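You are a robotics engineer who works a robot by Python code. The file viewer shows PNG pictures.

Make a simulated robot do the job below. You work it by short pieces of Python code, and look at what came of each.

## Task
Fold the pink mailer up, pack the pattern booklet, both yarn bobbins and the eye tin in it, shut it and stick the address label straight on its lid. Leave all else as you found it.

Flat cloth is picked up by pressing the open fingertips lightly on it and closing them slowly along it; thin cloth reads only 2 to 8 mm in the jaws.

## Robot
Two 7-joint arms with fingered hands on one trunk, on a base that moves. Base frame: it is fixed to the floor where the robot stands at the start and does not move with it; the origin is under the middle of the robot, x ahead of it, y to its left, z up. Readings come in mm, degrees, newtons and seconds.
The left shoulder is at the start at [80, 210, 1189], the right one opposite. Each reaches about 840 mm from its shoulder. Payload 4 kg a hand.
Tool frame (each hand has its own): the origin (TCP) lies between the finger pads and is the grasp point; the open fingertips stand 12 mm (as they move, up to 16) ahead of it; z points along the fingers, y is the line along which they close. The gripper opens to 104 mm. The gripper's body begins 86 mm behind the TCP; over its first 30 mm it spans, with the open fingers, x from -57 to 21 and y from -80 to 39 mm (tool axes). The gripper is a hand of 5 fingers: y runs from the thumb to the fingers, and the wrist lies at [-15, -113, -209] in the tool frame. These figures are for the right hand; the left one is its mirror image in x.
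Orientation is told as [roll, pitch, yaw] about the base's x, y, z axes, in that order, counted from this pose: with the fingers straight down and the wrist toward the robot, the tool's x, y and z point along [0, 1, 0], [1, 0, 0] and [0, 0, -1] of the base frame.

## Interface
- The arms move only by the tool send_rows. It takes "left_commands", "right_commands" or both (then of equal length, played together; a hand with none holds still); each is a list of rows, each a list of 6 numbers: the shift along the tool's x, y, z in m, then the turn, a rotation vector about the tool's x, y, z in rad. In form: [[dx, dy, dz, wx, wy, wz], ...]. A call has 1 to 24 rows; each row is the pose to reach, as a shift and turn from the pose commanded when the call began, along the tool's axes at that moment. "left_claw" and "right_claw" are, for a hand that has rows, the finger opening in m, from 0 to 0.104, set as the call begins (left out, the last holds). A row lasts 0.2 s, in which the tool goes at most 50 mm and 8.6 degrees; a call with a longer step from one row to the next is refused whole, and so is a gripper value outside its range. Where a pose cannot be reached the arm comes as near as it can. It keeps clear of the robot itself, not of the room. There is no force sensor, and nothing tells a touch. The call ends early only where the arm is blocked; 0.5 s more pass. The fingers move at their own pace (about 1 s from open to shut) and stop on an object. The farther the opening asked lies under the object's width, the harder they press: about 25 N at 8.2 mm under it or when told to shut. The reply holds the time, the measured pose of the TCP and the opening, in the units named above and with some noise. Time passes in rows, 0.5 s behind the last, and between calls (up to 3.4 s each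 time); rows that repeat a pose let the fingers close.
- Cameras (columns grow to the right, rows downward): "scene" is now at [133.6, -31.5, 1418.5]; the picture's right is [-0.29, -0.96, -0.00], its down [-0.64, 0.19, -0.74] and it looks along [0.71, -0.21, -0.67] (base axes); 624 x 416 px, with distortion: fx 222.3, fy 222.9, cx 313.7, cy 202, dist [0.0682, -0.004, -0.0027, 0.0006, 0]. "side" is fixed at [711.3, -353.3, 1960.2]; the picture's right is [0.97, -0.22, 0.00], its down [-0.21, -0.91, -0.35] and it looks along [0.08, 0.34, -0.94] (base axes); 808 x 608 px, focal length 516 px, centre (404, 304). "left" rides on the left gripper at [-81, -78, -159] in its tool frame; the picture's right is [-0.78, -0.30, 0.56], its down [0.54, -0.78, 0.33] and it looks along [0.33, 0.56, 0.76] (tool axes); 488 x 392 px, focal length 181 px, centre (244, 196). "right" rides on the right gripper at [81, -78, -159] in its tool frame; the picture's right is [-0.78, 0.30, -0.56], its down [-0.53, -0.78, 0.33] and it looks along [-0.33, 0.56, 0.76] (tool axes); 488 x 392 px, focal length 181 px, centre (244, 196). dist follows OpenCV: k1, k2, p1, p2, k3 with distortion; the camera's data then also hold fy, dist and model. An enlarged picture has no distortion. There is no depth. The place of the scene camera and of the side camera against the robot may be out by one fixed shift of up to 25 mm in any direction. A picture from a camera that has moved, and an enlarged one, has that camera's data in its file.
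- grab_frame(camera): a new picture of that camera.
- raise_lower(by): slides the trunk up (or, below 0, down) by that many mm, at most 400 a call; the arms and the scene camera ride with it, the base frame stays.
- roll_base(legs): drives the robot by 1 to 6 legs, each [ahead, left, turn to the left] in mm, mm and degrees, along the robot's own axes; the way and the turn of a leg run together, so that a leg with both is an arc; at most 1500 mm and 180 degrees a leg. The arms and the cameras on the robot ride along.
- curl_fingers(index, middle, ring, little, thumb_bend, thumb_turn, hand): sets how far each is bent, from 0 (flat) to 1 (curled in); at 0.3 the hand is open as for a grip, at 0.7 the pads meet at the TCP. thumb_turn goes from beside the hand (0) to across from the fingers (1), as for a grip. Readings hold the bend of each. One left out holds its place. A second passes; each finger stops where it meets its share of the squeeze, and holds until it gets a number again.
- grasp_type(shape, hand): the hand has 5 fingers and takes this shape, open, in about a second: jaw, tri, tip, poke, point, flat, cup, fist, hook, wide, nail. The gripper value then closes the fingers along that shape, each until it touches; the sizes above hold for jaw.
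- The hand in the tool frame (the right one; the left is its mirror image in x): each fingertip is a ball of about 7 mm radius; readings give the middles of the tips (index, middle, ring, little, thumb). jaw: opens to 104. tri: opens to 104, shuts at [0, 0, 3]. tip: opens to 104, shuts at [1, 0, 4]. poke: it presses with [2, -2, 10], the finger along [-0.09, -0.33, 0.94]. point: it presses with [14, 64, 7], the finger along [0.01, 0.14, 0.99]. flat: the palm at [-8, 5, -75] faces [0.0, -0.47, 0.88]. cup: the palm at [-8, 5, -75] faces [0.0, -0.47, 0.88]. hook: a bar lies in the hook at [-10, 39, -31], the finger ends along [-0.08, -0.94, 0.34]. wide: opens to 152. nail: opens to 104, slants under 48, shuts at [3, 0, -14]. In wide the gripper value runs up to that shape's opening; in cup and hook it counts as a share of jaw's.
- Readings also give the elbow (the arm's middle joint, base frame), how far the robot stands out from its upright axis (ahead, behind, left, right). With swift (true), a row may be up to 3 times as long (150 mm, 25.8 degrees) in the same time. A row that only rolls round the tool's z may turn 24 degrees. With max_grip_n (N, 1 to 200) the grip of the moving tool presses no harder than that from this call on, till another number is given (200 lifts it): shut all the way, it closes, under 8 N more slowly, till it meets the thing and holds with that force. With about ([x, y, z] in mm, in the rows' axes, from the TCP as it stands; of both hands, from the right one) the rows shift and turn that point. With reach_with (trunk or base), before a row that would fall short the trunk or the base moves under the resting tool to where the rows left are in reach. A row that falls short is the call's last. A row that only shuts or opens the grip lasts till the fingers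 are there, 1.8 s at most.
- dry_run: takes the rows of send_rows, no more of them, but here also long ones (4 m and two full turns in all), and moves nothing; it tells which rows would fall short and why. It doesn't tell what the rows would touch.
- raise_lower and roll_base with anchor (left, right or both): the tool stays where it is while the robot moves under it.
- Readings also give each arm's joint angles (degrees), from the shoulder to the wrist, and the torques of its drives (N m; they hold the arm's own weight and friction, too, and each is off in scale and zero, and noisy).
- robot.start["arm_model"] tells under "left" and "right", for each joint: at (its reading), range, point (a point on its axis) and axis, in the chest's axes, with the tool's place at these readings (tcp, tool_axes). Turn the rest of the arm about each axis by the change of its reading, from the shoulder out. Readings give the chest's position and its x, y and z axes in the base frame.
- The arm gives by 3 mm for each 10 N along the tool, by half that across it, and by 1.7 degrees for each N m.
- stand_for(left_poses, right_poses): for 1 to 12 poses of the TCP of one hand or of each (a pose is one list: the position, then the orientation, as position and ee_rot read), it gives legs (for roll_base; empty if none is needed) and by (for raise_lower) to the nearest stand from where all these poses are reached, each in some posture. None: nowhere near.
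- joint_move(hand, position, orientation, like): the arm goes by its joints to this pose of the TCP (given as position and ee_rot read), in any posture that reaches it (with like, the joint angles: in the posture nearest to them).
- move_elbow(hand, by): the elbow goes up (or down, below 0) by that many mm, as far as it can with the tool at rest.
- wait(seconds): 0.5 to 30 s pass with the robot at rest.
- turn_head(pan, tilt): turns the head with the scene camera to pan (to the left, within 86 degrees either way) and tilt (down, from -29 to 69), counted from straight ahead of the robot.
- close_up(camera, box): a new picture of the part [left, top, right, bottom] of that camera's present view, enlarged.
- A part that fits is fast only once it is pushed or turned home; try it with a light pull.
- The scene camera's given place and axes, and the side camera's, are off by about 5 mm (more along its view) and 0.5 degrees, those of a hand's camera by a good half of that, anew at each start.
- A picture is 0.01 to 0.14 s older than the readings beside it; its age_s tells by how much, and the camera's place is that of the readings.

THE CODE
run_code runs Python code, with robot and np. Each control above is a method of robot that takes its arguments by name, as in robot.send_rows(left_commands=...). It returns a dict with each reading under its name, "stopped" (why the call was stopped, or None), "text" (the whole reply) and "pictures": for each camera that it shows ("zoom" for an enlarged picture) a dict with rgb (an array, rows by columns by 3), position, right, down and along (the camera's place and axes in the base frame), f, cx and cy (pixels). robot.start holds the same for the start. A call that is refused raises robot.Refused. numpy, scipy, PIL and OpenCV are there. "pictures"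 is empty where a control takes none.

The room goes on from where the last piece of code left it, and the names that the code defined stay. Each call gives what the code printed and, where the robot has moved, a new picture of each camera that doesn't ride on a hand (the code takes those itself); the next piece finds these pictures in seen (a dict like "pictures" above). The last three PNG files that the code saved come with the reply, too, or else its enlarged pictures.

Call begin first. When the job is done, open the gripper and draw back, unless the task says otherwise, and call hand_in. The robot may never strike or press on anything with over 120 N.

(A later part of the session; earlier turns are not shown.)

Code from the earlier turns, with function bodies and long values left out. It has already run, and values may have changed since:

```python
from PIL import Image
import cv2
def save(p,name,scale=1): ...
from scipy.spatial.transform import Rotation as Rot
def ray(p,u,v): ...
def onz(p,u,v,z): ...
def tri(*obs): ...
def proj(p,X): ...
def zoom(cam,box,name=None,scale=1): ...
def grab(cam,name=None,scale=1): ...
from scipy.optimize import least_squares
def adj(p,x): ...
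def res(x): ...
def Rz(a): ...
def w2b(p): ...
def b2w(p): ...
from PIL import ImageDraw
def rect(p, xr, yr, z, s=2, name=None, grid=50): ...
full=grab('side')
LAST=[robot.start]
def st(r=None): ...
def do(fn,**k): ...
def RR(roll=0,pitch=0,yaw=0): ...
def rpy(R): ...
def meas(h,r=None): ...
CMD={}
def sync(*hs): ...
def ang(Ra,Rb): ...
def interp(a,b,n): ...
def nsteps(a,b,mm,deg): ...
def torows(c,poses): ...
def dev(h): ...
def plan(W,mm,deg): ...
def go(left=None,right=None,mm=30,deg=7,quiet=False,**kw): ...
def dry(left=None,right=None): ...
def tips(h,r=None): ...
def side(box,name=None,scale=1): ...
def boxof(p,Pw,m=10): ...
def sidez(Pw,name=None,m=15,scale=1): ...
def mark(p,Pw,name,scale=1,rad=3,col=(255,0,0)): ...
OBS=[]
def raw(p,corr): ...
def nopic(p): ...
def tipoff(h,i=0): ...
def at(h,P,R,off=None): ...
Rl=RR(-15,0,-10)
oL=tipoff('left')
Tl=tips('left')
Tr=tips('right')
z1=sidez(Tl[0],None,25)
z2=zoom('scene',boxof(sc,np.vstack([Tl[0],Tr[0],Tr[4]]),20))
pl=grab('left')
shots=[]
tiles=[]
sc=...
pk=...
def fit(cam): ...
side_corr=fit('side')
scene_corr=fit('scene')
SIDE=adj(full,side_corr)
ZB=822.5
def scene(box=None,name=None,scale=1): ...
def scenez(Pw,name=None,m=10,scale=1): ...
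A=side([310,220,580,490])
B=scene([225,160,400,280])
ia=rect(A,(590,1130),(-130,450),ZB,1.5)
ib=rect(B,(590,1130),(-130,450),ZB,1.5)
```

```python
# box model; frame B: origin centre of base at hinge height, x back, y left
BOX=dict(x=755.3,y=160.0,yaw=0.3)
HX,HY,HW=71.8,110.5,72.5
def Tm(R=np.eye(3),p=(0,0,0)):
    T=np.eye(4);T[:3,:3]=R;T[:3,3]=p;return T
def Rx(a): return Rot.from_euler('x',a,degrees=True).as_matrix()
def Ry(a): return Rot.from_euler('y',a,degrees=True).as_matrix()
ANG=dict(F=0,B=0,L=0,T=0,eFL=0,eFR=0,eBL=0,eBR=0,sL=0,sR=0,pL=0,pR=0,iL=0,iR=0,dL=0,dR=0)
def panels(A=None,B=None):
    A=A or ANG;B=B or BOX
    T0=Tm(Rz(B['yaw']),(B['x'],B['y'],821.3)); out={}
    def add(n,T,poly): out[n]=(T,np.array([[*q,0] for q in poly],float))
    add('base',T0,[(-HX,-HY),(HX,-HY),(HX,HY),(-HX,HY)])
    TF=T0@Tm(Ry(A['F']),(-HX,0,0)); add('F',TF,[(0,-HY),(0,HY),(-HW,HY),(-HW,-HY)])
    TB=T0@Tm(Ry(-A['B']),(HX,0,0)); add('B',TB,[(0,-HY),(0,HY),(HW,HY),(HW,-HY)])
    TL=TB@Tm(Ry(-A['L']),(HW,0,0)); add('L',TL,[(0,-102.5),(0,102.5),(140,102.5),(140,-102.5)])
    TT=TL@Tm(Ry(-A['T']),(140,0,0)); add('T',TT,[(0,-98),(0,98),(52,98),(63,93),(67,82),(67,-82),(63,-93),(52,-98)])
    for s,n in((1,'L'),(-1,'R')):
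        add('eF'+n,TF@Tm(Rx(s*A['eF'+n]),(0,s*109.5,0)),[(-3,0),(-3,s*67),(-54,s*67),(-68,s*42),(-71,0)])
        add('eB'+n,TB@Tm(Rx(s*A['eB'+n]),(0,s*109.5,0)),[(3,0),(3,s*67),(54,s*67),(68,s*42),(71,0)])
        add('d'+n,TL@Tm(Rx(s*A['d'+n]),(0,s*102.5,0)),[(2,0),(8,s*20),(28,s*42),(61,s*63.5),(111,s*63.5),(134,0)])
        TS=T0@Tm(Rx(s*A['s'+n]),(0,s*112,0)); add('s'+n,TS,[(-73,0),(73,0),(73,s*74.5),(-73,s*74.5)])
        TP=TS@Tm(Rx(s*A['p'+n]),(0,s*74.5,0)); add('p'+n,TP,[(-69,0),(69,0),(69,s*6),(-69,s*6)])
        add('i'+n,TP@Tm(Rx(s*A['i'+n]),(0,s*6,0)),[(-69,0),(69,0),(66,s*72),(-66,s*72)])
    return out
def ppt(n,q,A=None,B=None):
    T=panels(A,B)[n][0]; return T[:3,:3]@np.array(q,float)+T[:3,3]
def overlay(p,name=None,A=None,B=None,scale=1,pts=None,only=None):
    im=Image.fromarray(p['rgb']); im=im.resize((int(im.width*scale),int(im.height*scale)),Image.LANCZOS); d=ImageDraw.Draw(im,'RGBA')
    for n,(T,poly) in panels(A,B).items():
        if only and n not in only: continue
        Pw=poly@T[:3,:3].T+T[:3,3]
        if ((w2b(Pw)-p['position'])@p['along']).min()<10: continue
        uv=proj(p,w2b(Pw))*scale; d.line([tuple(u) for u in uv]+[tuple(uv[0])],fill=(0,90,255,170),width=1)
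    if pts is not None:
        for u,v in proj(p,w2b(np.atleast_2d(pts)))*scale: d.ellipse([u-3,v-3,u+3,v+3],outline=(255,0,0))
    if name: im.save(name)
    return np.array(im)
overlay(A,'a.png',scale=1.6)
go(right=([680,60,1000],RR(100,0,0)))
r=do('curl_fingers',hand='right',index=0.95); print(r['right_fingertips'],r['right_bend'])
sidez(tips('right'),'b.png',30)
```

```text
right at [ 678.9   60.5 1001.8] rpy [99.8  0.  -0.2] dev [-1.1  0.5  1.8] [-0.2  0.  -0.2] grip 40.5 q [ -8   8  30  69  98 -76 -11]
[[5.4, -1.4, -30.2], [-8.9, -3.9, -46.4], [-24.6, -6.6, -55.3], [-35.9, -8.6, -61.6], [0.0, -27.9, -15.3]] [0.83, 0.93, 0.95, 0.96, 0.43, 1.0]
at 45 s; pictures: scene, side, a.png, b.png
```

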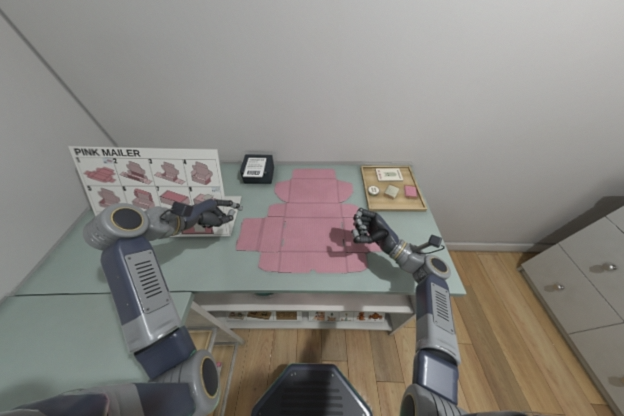

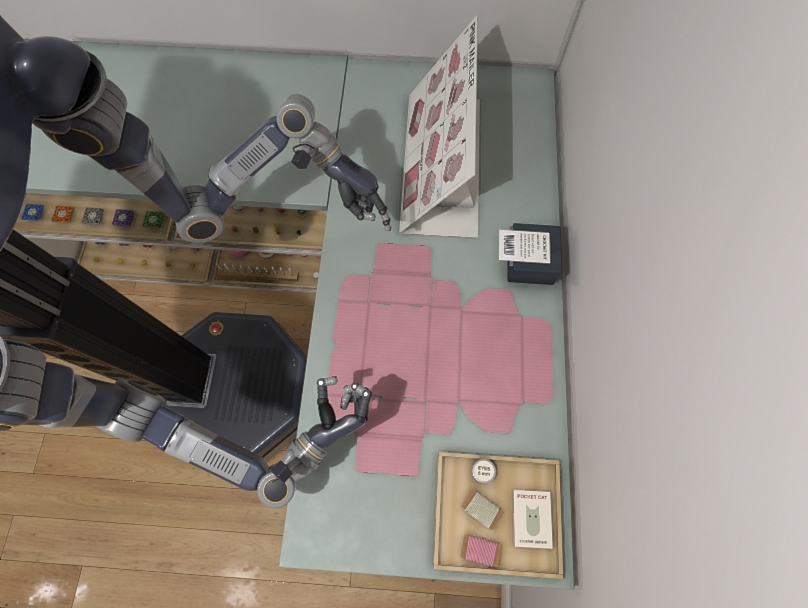

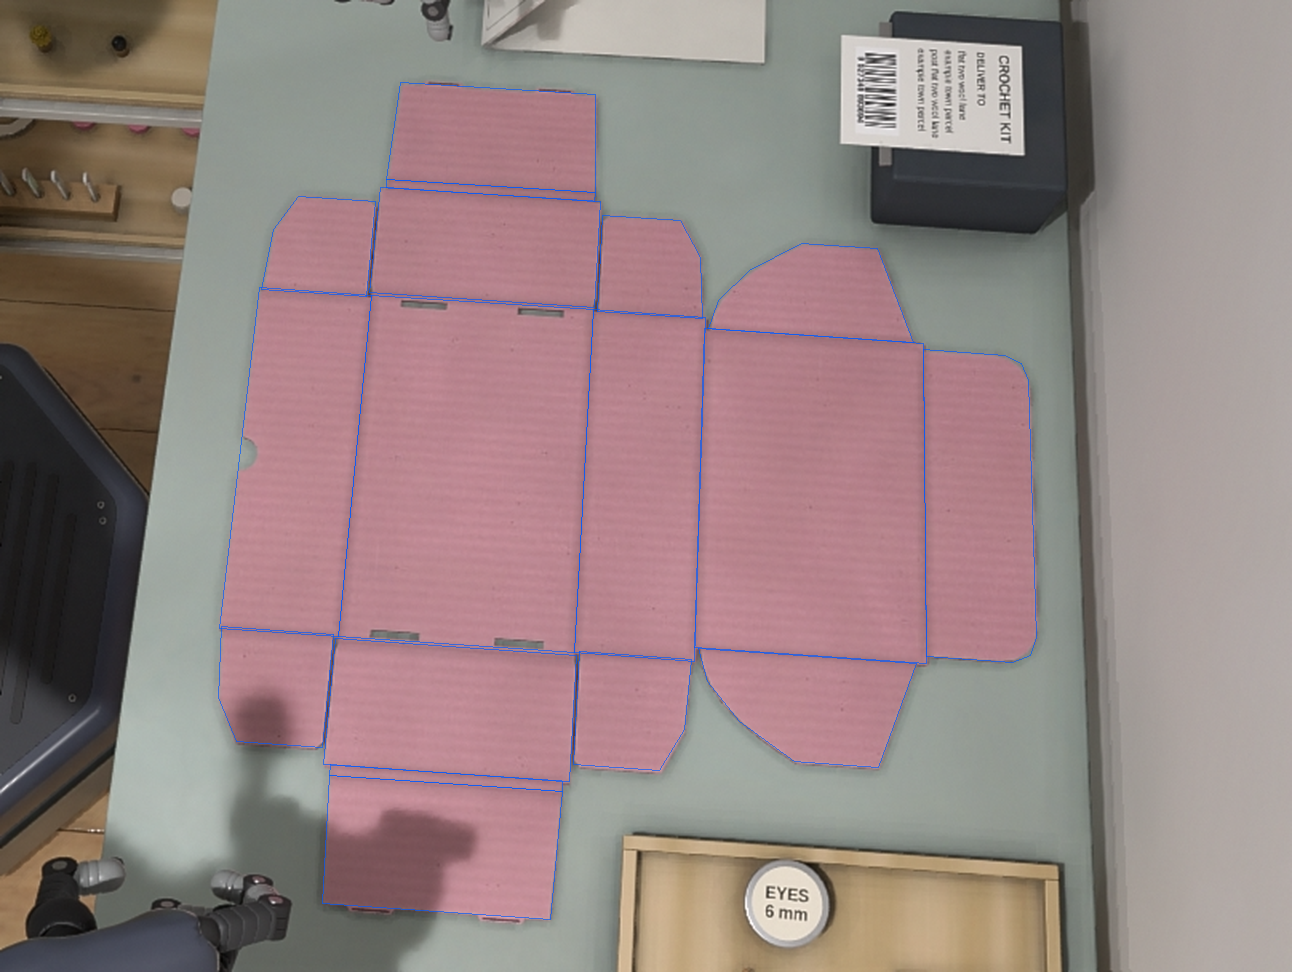

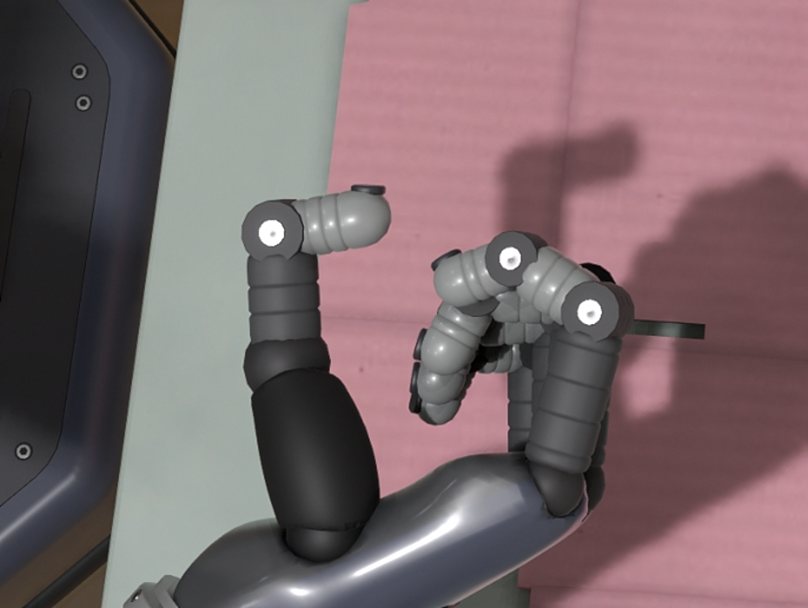

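```python
def tq(h): return np.array(LAST[0][h+'_joint torques'])
Rl=RR(0,-15,-65)
dry(left=[at('left',[712,215,900],Rl,oL),at('left',[712,215,827,],Rl,oL)])
go(right=([620,20,950],RR(20,0,0)))
go(left=[at('left',[700,300,960],Rl,oL),at('left',[712,215,900],Rl,oL),at('left',[712,215,838],Rl,oL)])
print(tips('left')[0],tq('left'))
go(left=at('left',[712,215,826],Rl,oL),mm=4); print(tips('left')[0],tq('left'),LAST[0]['left_bend'])
oT=tipoff('right',4)
Rr=RR(0,-3,0)
go(right=[at('right',[594,100,880],Rr,oT),at('right',[594,100,838],Rr,oT)],mm=20)
for z in np.arange(832,820,-1.5):
    r=go(right=at('right',[594,100,z],Rr,oT),quiet=True)
    T=tips('right')[4]; print(z,T,dev('right')[0],r['right_bend'][4],r['right_joint torques'])
    if dev('right')[0][2]>4.5: break
pr=grab('right'); zoom('right',boxof(pr,tips('right')[[4]],40),'a.png',2)
```

```text
every row is in reach
left fingertips at the last pose, as now bent (base frame): [[746.0, -4.0, 826.0], [757.0, 81.0, 863.0], [772.0, 87.0, 867.0], [783.0, 90.0, 871.0], [737.0, 34.0, 843.0]]
right at [618.5  19.7 952.8] rpy [19.9  0.  -0.2] dev [-1.5 -0.3  2.8] [-0.1  0.  -0.2] grip 23.2 q [-14  -2  18 115  19 -76   6]
left at [700.9 276.6 820.1] rpy [  0.1 -15.  -65.2] dev [ 2.1  1.4 -1.3] [ 0.  -0.1 -0.2] grip 95.8 q [  0  20  13  61  48 -75 -89]
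[715.04 215.85 837.07] [ 0.31  9.73 -0.92  5.99  0.92 -0.17 -0.02]
left at [702.3 276.1 809. ] rpy [  0.  -15.6 -65.2] dev [ 3.5  0.9 -0.4] [-0.5 -0.3 -0.2] grip 0.2 q [  1  21  13  58  49 -74 -92]
[714.83 213.85 826.87] [-0.6   9.17 -0.92  4.03  0.4   0.01 -0.16] [0.28, 1.0, 1.0, 1.0, 0.98, 0.88]
right at [621.9  99.6 826.3] rpy [-0.3 -3.   0.1] dev [-0.8 -0.4  2.1] [-0.3 -0.   0.1] grip 23.2 q [-29  -2  -1  92 -23 -57  37]
832.0 [593.9  101.11 833.42] [-0.1   1.03  1.42] 0.43 [0.2, 6.69, 0.3, 6.34, -0.67, 0.5, 0.06]
830.5 [593.82 100.26 832.57] [-0.15  0.18  2.12] 0.43 [0.03, 7.31, 0.17, 6.79, -0.61, 0.44, 0.02]
829.0 [593.12 101.68 831.57] [-0.91  1.62  2.52] 0.43 [-0.03, 6.27, 0.19, 6.04, -0.69, 0.51, 0.04]
827.5 [593.04  99.88 828.17] [-0.98 -0.18  0.62] 0.43 [0.1, 7.61, 0.07, 6.44, -0.64, 0.45, 0.02]
826.0 [593.01  99.98 828.07] [-1.01 -0.08  2.02] 0.43 [0.17, 7.21, 0.19, 5.81, -0.49, 0.41, -0.06]
824.5 [592.82  99.84 827.87] [-1.2  -0.14  3.32] 0.43 [0.8, 5.11, 1.15, 5.36, -0.45, 0.3, -0.12]
823.0 [592.46 101.33 827.46] [-1.46 -0.32  4.52] 0.43 [0.71, 4.8, 0.77, 3.58, -0.38, 0.08, -0.14]
at 60 s; pictures: scene, side, a.png
```

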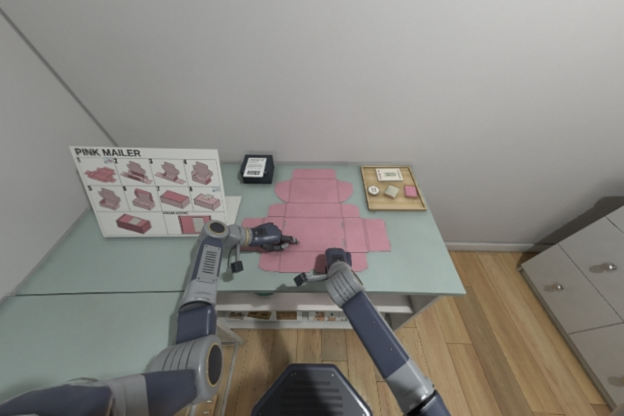

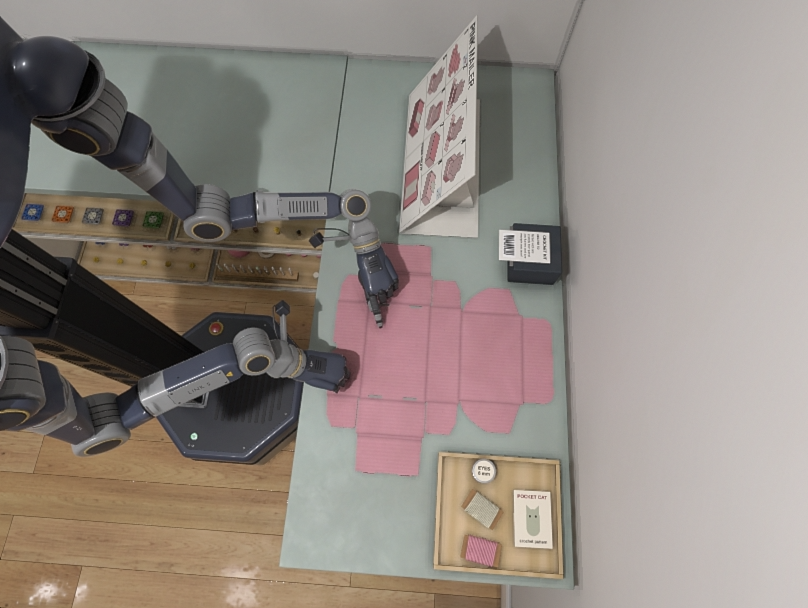

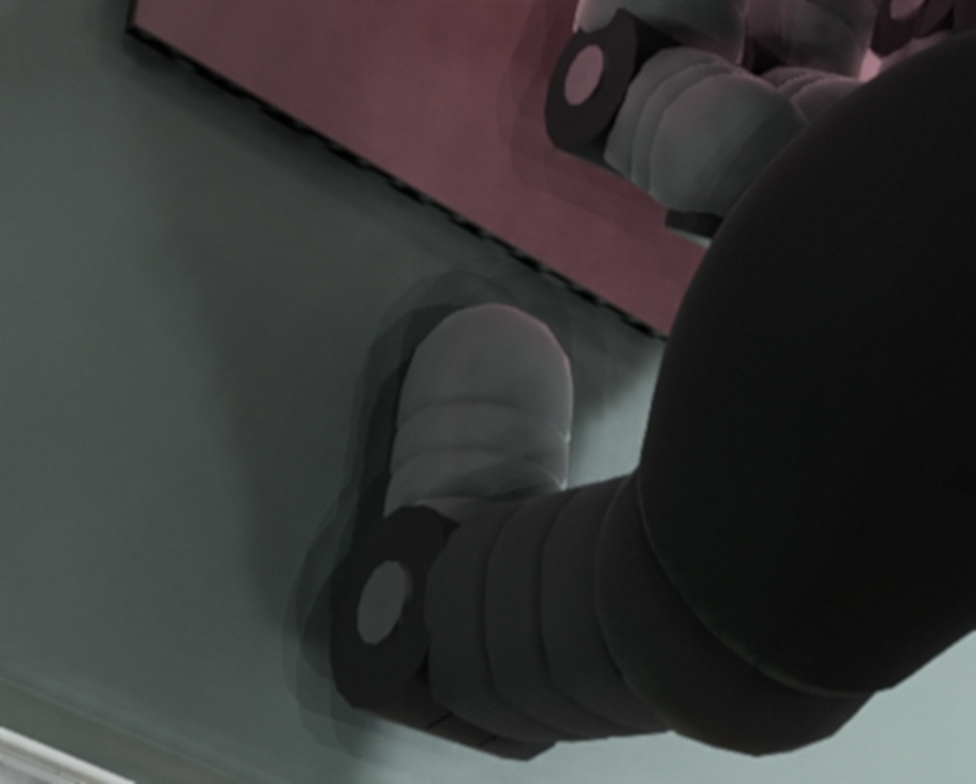

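```python
print(LAST[0]['left_fingertips'],tips('left')[0])
go(left=at('left',[712,215,824.5],Rl,oL),mm=4); print(tips('left')[0],tq('left'),LAST[0]['left_bend'])
tiles=[]
def hz(h,Pw,m=30):
    p=grab(h); return zoom(h,boxof(p,np.atleast_2d(Pw),m))
for X in(602,606,609,612):
    r=go(right=at('right',[X,100,825],Rr,oT),mm=3,quiet=True)
    T=tips('right')[4]; print(X,T,dev('right')[0],r['right_bend'][4],r['right_joint torques'])
    tiles.append(hz('right',T,25)['rgb'])
save(np.vstack([np.hstack(tiles[:2]),np.hstack(tiles[2:])]),'a.png',1.3)
pl=hz('left',T,30); save(pl,'b.png',2)
```

```text
[[-13.5, 63.6, 0.3], [9.9, -6.8, -58.1], [24.6, -10.1, -62.2], [36.9, -9.9, -66.1], [-17.2, 30.2, -27.0]] [713.88 213.67 828.12]
left at [700.3 276.1 810.1] rpy [  0.  -15.9 -65.3] dev [1.5 0.9 2.2] [-0.8 -0.4 -0.3] grip 95.9 q [  1  21  13  58  50 -73 -92]
[713.06 216.23 828.88] [-0.03  8.46 -1.45  3.37 -0.08  0.17 -0.24] [0.29, 1.0, 1.0, 1.0, 0.98, 0.88]
602 [600.92 100.19 827.77] [-1.34 -0.56  3.32] 0.43 [0.49, 6.74, 0.8, 4.99, -0.56, 0.45, -0.02]
606 [605.04  99.58 826.23] [-0.24 -0.46  2.42] 0.42 [0.51, 7.85, 1.12, 4.98, -0.65, 0.51, -0.01]
609 [606.12  99.88 826.38] [-2.19 -0.14  2.52] 0.42 [0.48, 7.88, 0.95, 5.39, -0.55, 0.56, -0.03]
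612 [609.79  99.85 827.88] [-1.52 -0.17  4.02] 0.42 [0.95, 8.14, 1.14, 5.27, -0.64, 0.63, -0.01]
at 63 s; pictures: scene, side, a.png, b.png
```

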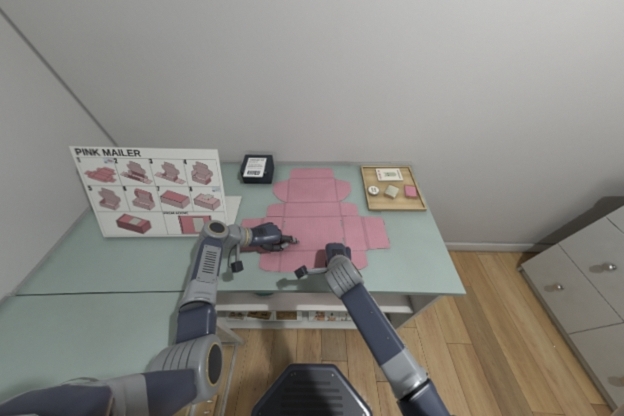

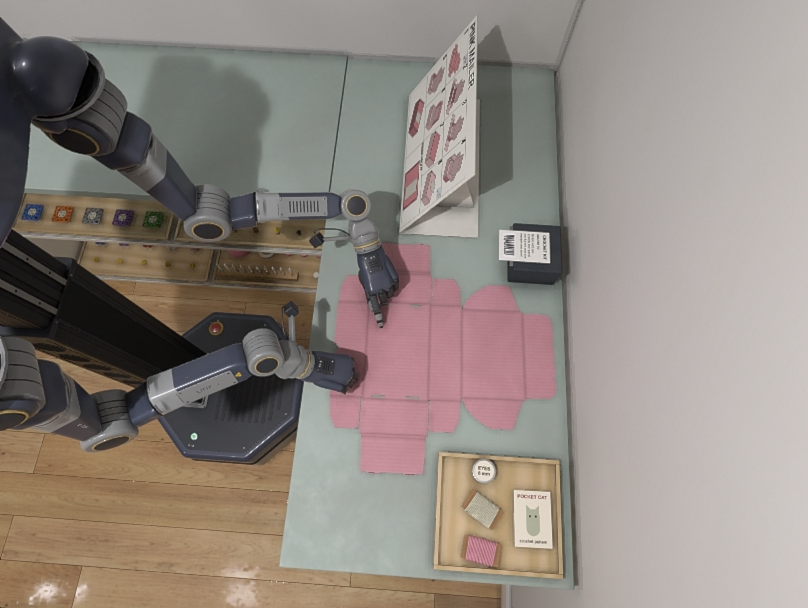

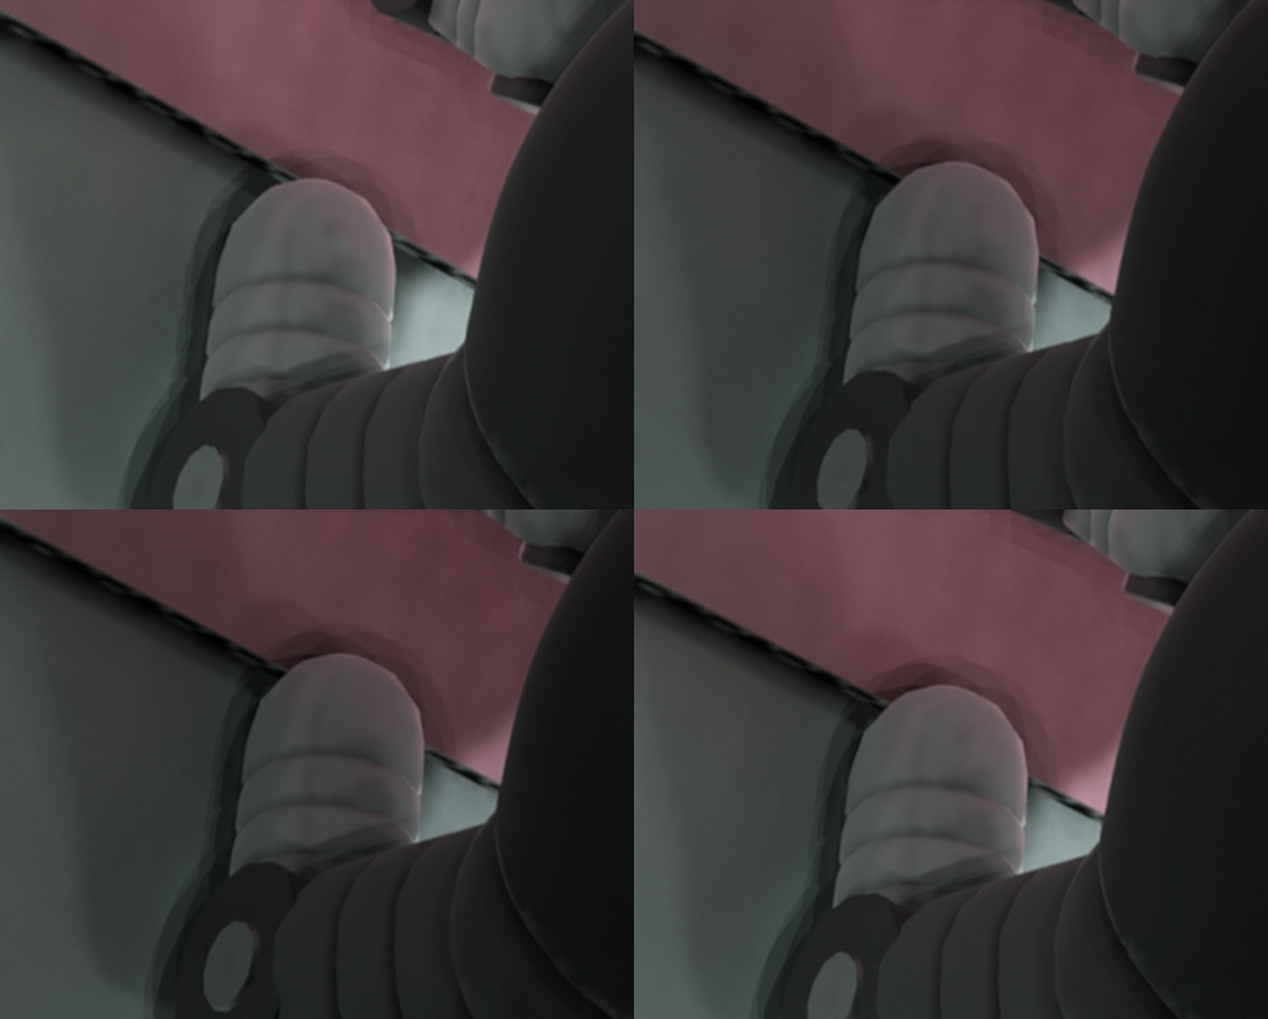

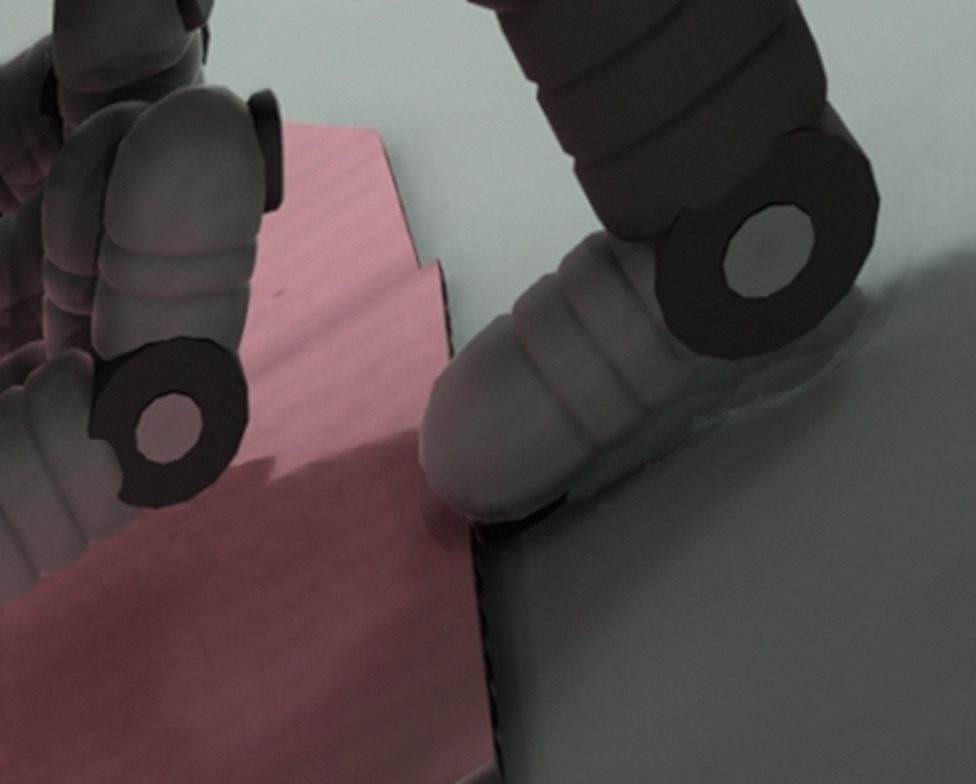

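```python
tiles=[]
for X,z in((613,830),(614,836),(616,844)):
    r=go(right=at('right',[X,100,z],Rr,oT),mm=2,quiet=True)
    T=tips('right')[4]; print(X,T,dev('right')[0],r['right_bend'][4],r['right_joint torques'])
    tiles.append(hz('left',T,30)['rgb'])
save(np.hstack(tiles),'a.png',1.1)
```

```text
613 [610.69 100.63 830.32] [-0.56 -0.09  1.32] 0.42 [0.08, 9.45, 0.08, 7.27, -0.76, 0.87, 0.12]
614 [614.42 100.15 836.29] [ 0.88 -1.23  1.12] 0.43 [0.21, 8.57, 0.59, 5.81, -0.44, 0.46, -0.06]
616 [617.19 102.04 845.29] [1.65 0.66 2.12] 0.43 [-0.07, 8.76, 0.35, 6.32, -0.55, 0.45, 0.01]
at 67 s; pictures: scene, side, a.png
```

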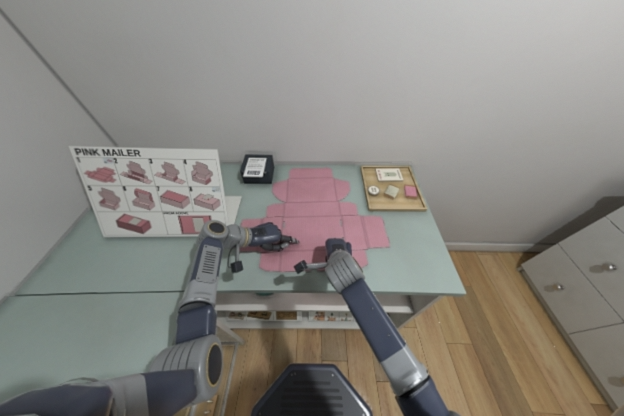

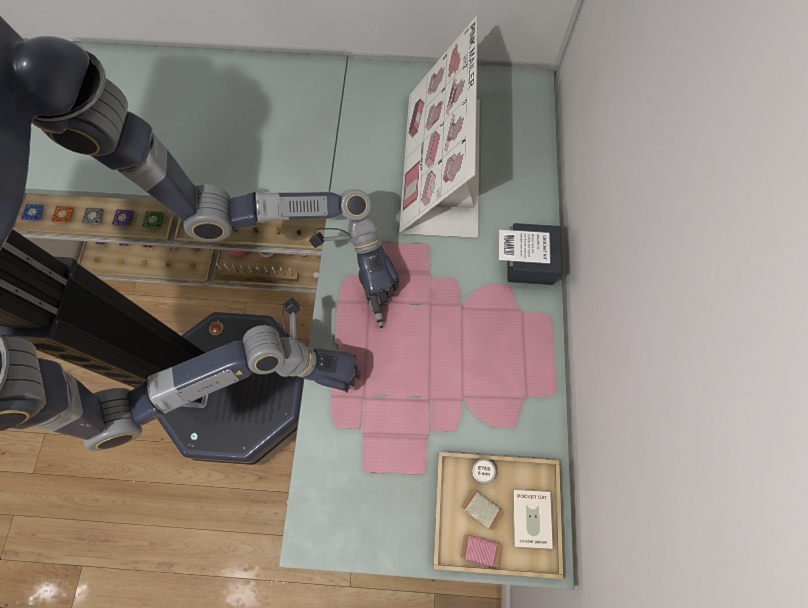

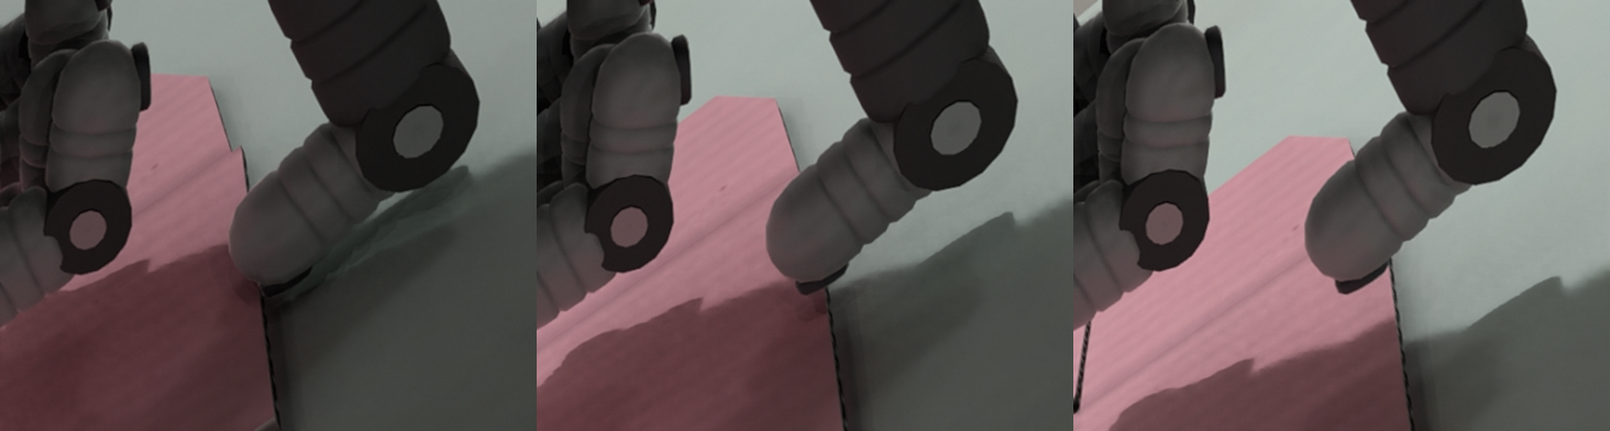

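```python
go(left=at('left',[712,215,850],Rl,oL),right=at('right',[590,100,860],Rr,oT),quiet=True)
A=side([310,220,580,490]); rect(A,(590,1130),(-130,450),ZB,1.6,'a.png')
```

```text
at 68 s; pictures: scene, side, a.png
```

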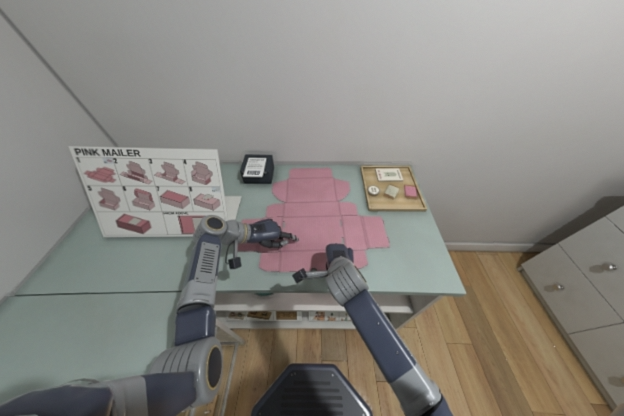

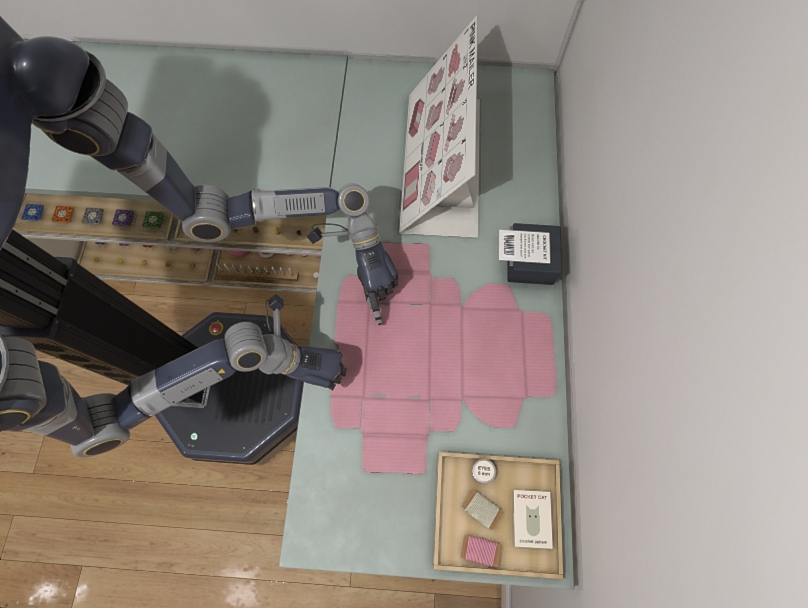

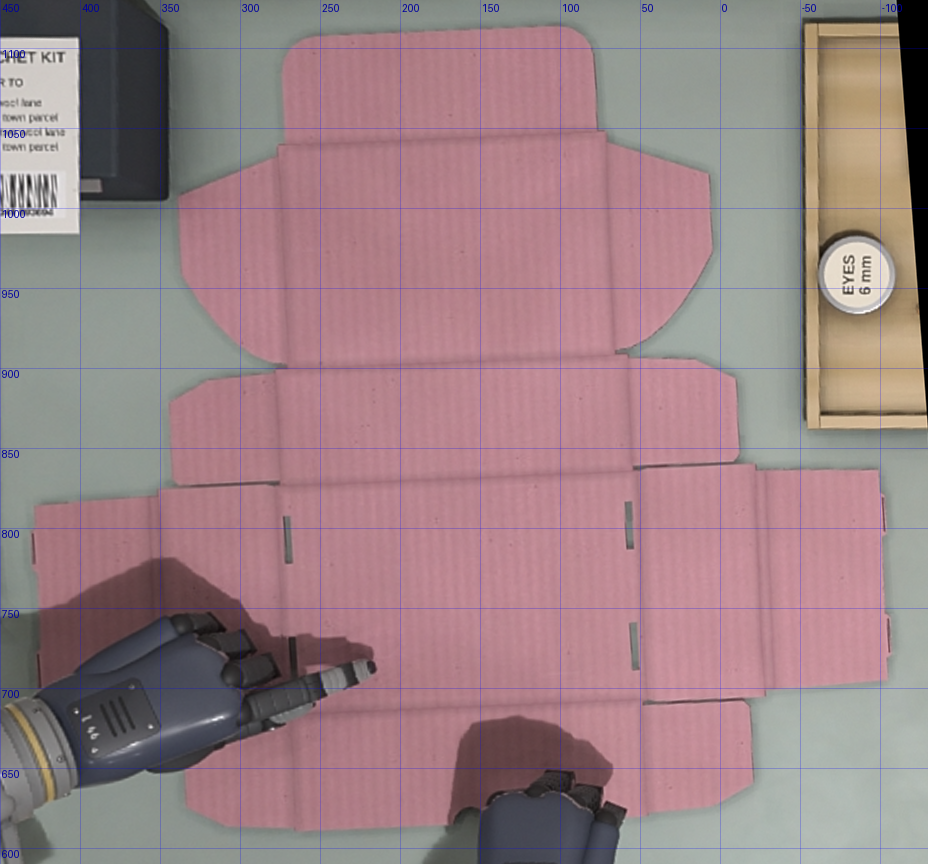

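```python
BOX.update(x=759.4,y=161.9,yaw=2.5)
Rl=RR(0,-15,-85)
Pl=ppt('base',(-25,-35,0)); E=ppt('F',(-HW,-35,0)); print(Pl,E)
go(left=[at('left',[Pl[0],Pl[1],850],Rl,oL),at('left',[Pl[0],Pl[1],834],Rl,oL)],mm=20)
go(left=at('left',[Pl[0],Pl[1],822.5],Rl,oL),mm=4); print(tips('left')[0],tq('left'),LAST[0]['left_bend'])
Rr=RR(0,0,2.5)
go(right=[at('right',[E[0]-14,E[1]-.6,836],Rr,oT)],mm=15)
go(right=[at('right',[E[0]-14,E[1]-.6,824.5],Rr,oT)],mm=4)
tiles=[]
for dX,z in((-4,824.5),(-1,824.5),(2,824.5),(3,829),(3,835),(4,842)):
    r=go(right=at('right',[E[0]+dX,E[1],z],Rr,oT),mm=2,quiet=True)
    T=tips('right')[4]; print(dX,T,dev('right')[0],r['right_bend'][4],r['right_joint torques'])
    tiles.append(hz('left',T,22)['rgb'])
save(np.vstack([np.hstack(tiles[:3]),np.hstack(tiles[3:])]),'a.png',1.1)
```

```text
[735.95 125.84 821.3 ] [616.76 120.64 821.3 ]
left at [747.5 186.1 816.7] rpy [  0.3 -15.5 -85.2] dev [ 3.4 -0.9 -0.7] [-0.5 -0.3 -0.1] grip 0.0 q [  -4   44    8   25   50  -73 -104]
left at [747.1 187.  809.1] rpy [  0.2 -16.1 -85.1] dev [3.  0.1 3.2] [-1.1 -0.3 -0. ] grip 0.0 q [  -4   46    8   21   50  -72 -107]
[739.21 122.89 828.85] [-0.36 12.4  -0.8   3.4   0.13 -0.06 -0.18] [0.27, 1.0, 1.0, 1.0, 0.98, 0.88]
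right at [630.  121.7 821.9] rpy [-0.6 -0.1  2.3] dev [-0.6  0.5  1.2] [-0.6 -0.1 -0.2] grip 22.7 q [-30   3  -2  89 -20 -60  35]
right at [630.9 120.6 812.1] rpy [-0.5 -0.1  2.3] dev [ 0.3 -0.6  2.9] [-0.5 -0.1 -0.2] grip 22.6 q [-29   3  -2  86 -21 -58  35]
-4 [611.16 121.9  826.39] [-1.05 -0.24  2.7 ] 0.43 [0.93, 9.27, 1.0, 4.77, -0.68, 0.64, -0.02]
-1 [612.62 122.55 828.28] [-1.36 -0.15  3.8 ] 0.42 [0.98, 9.49, 1.37, 5.03, -1.21, 0.8, 0.1]
2 [614.67 122.02 827.68] [-2.31 -0.68  3.2 ] 0.41 [1.13, 10.39, 1.19, 5.33, -1.27, 0.89, 0.1]
3 [616.8  122.64 829.18] [-0.58 -0.05  1.1 ] 0.41 [1.0, 11.26, 1.07, 7.43, -1.26, 0.96, 0.09]
3 [615.75 122.32 833.48] [-1.63 -0.37 -0.6 ] 0.41 [0.66, 12.39, 0.95, 7.65, -1.04, 0.87, 0.02]
4 [619.46 121.71 841.99] [-1.2  -0.25  1.  ] 0.43 [-0.11, 9.04, 0.22, 6.44, -0.5, 0.42, 0.05]
at 79 s; pictures: scene, side, a.png
```

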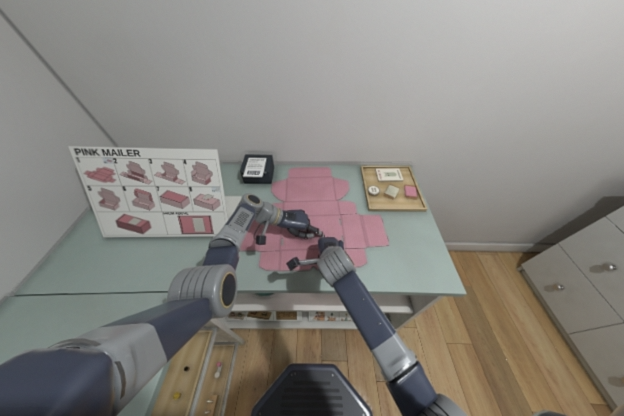

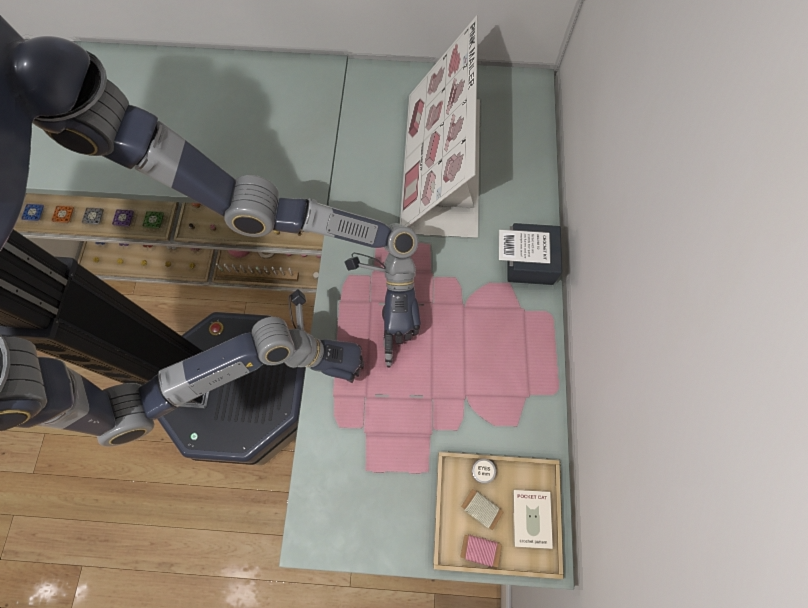

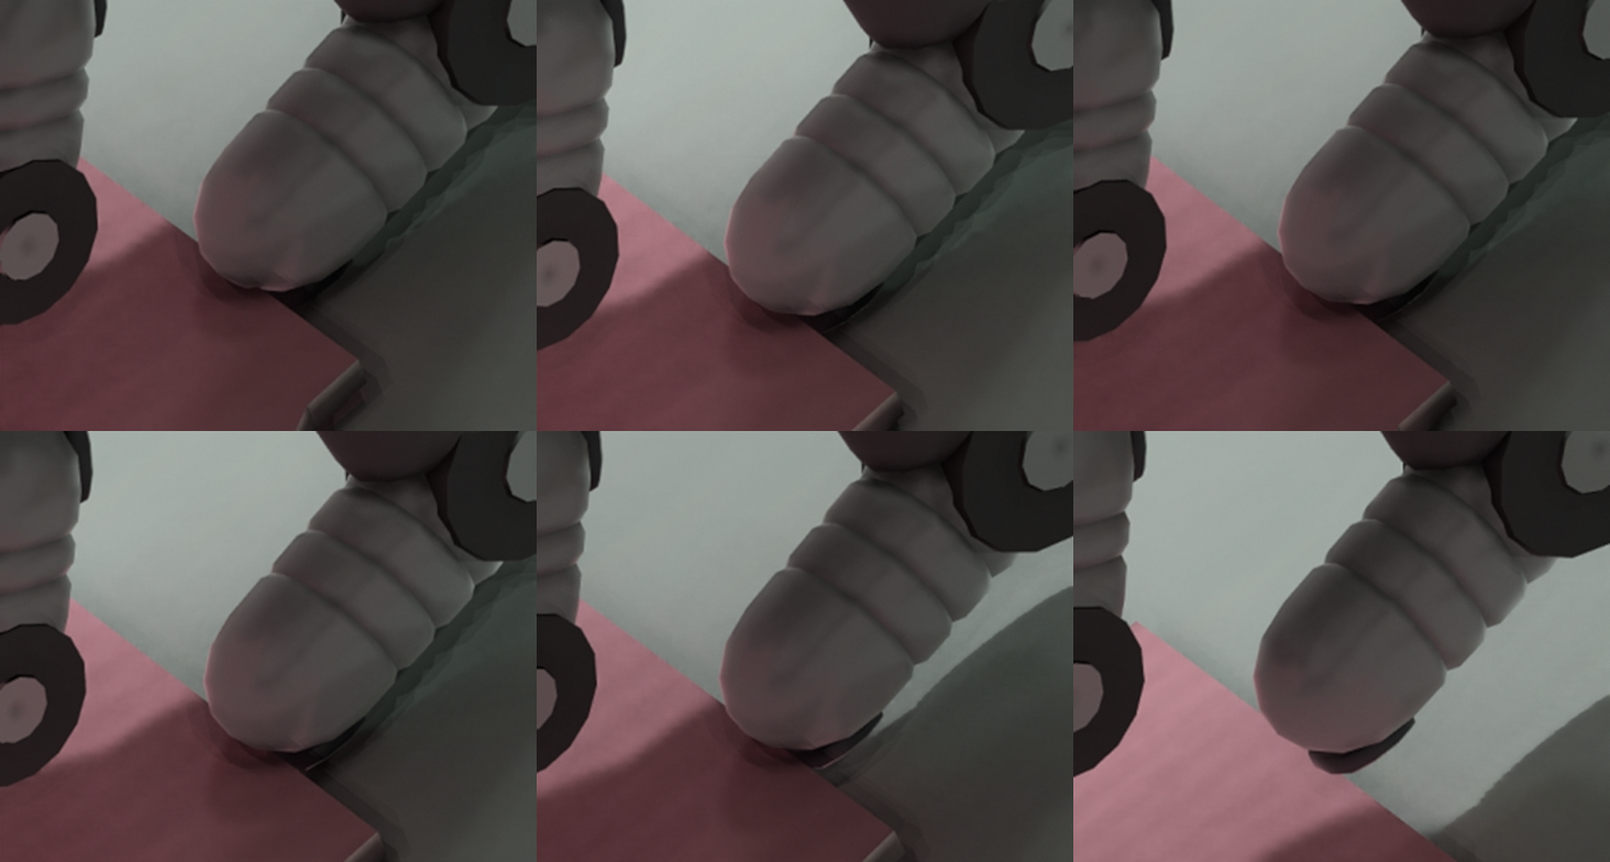

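```python
go(left=at('left',[735,150,900],Rl,oL),right=at('right',[585,100,880],Rr,oT),quiet=True)
go(left=([720,240,1000],RR(0,0,-70)),right=([600,-120,1000],RR(0,0,0)))
def trunk(by,**k):
    r=do('raise_lower',by=by,**k)
    if not k:
        for h in CMD: CMD[h]=(CMD[h][0]+[0,0,by],CMD[h][1])
    print('chest',r['chest position'],r['stopped'],[np.round(dev(h)[0],1) for h in CMD]); return r
trunk(-70)
r=do('grasp_type',shape='jaw',hand='left'); print(r['left_fingertips'])
A=side([310,220,580,490]); rect(A,(540,1130),(-130,450),ZB,1.6,'a.png')
pl=grab('left','b.png',2)
```

```text
left at [720.2 239.2 998.4] rpy [ -0.1  -0.4 -70.2] dev [ 0.2 -0.8 -1.6] [-0.4 -0.  -0.2] grip 96.0 q [ -6  38   5  78  32 -99 -59]
right at [ 599.4 -119.6 1002.3] rpy [-0.6 -0.4  0.1] dev [-0.6  0.4  2.3] [-0.6 -0.4  0.1] grip 22.5 q [ -2   6  24 123  10 -94 -19]
chest [226.7, 97.7, 1235.9] None [array([ 1.6, -1.9, -1.5]), array([-0.7,  1.7,  2.6])]
[[-5.6, 58.6, 3.3], [11.1, 54.8, 4.2], [27.4, 51.1, 1.9], [42.2, 46.9, -15.0], [-0.6, -55.2, 3.2]]
at 85 s; pictures: scene, side, a.png, b.png
```

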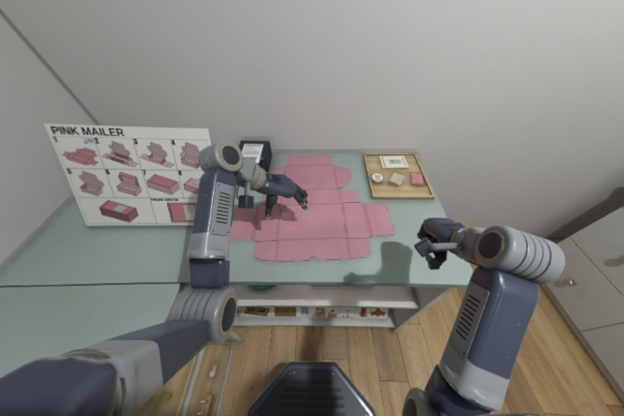

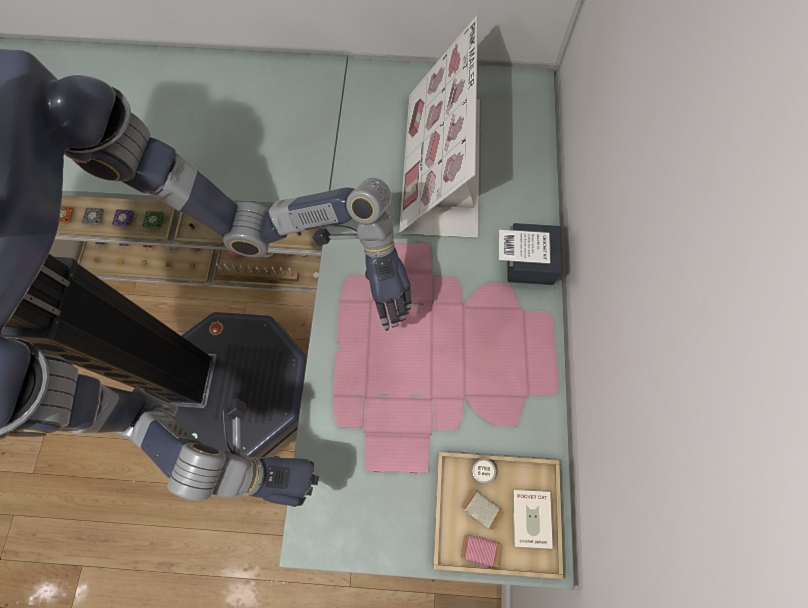

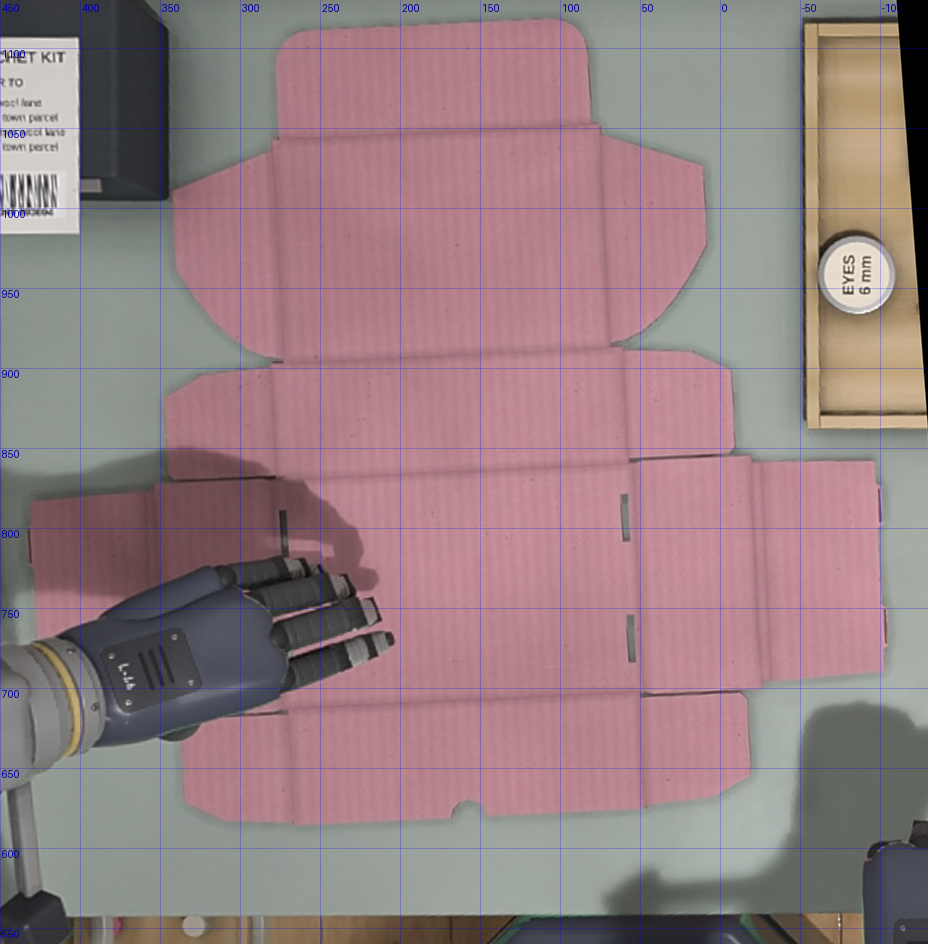

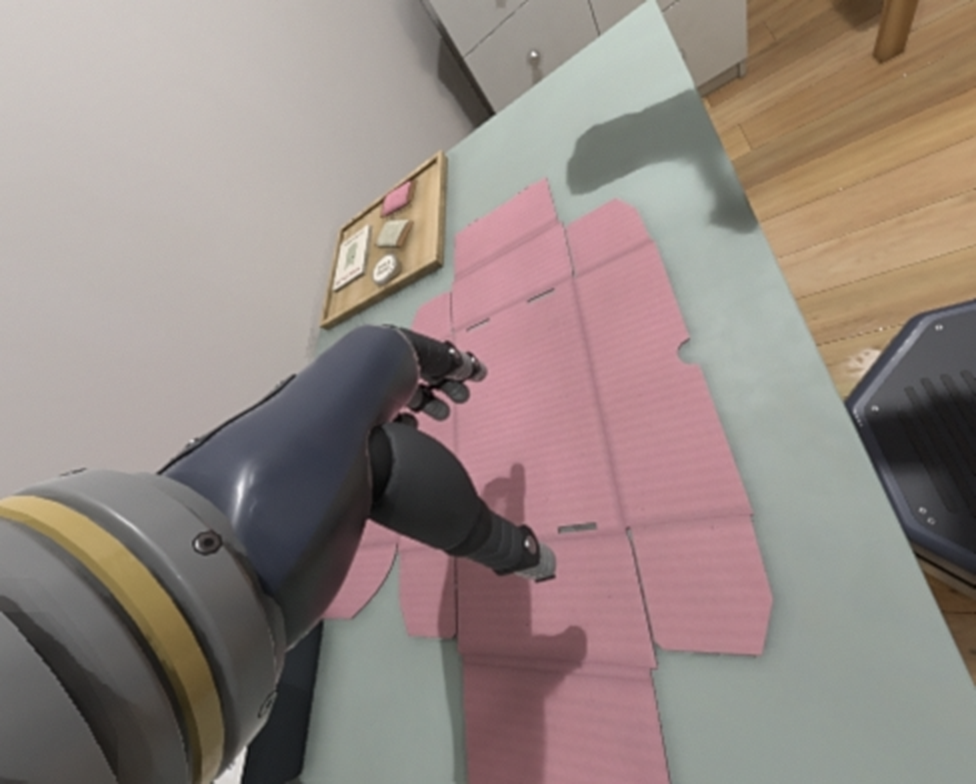

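```python
BOX.update(x=763.4,y=163.9,yaw=2.8)
Rl=RR(0,0,-77.2); Pl=ppt('base',(5,15,0))
go(left=[([Pl[0],Pl[1],900],Rl),([Pl[0],Pl[1],842],Rl)],left_claw=0.104)
print(tips('left'),tq('left'))
go(left=([Pl[0],Pl[1],828],Rl),mm=4);print(tips('left'),tq('left'),LAST[0]['left_bend'])
Rl=RR(0,0,-80)
go(left=([618,165,828],Rl),mm=10);print(tips('left'),tq('left'),LAST[0]['left_bend'])
A=side([250,220,520,490]); rect(A,(430,1020),(-130,450),ZB,1.6,'a.png')
```

```text
left at [767.3 178.  839.1] rpy [  0.4  -0.2 -77.5] dev [-0.4 -1.1 -2.9] [-0.1 -0.4 -0.3] grip 99.1 q [-10  45   2  49  33 -80 -71]
[[774.52 119.58 835.97]
 [791.21 121.95 835.59]
 [806.9  125.44 839.8 ]
 [820.67 134.39 856.39]
 [754.1  236.54 838.89]] [-0.08 14.84 -0.01  6.11  0.84  0.1  -0.07]
left at [769.2 176.8 833.3] rpy [  0.7  -1.2 -77.6] dev [ 1.6 -2.3  5.3] [-1.  -0.9 -0.4] grip 98.3 q [-10  45   2  47  34 -78 -73]
[[776.38 118.34 831.16]
 [791.4  121.25 831.95]
 [808.73 124.21 835.19]
 [822.37 133.4  851.75]
 [756.14 235.37 832.04]] [-0.05  9.32 -1.37  2.51 -0.65  0.09 -0.13] [0.3, 0.3, 0.3, 0.34, 0.33, 0.97]
left at [621.8 162.9 832.3] rpy [  1.   -1.1 -79.7] dev [ 3.8 -2.1  4.3] [-0.9 -1.2  0.3] grip 93.9 q [-14  18   0  87  34 -86 -62]
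[[626.87 104.23 830.03]
 [643.35 107.01 829.52]
 [659.39 108.9  834.23]
 [672.9  116.17 852.2 ]
 [610.9  215.47 829.45]] [-1.55  2.81 -2.36  0.31 -0.4  -1.6  -0.09] [0.3, 0.3, 0.3, 0.32, 0.38, 0.97]
at 92 s; pictures: scene, side, a.png
```

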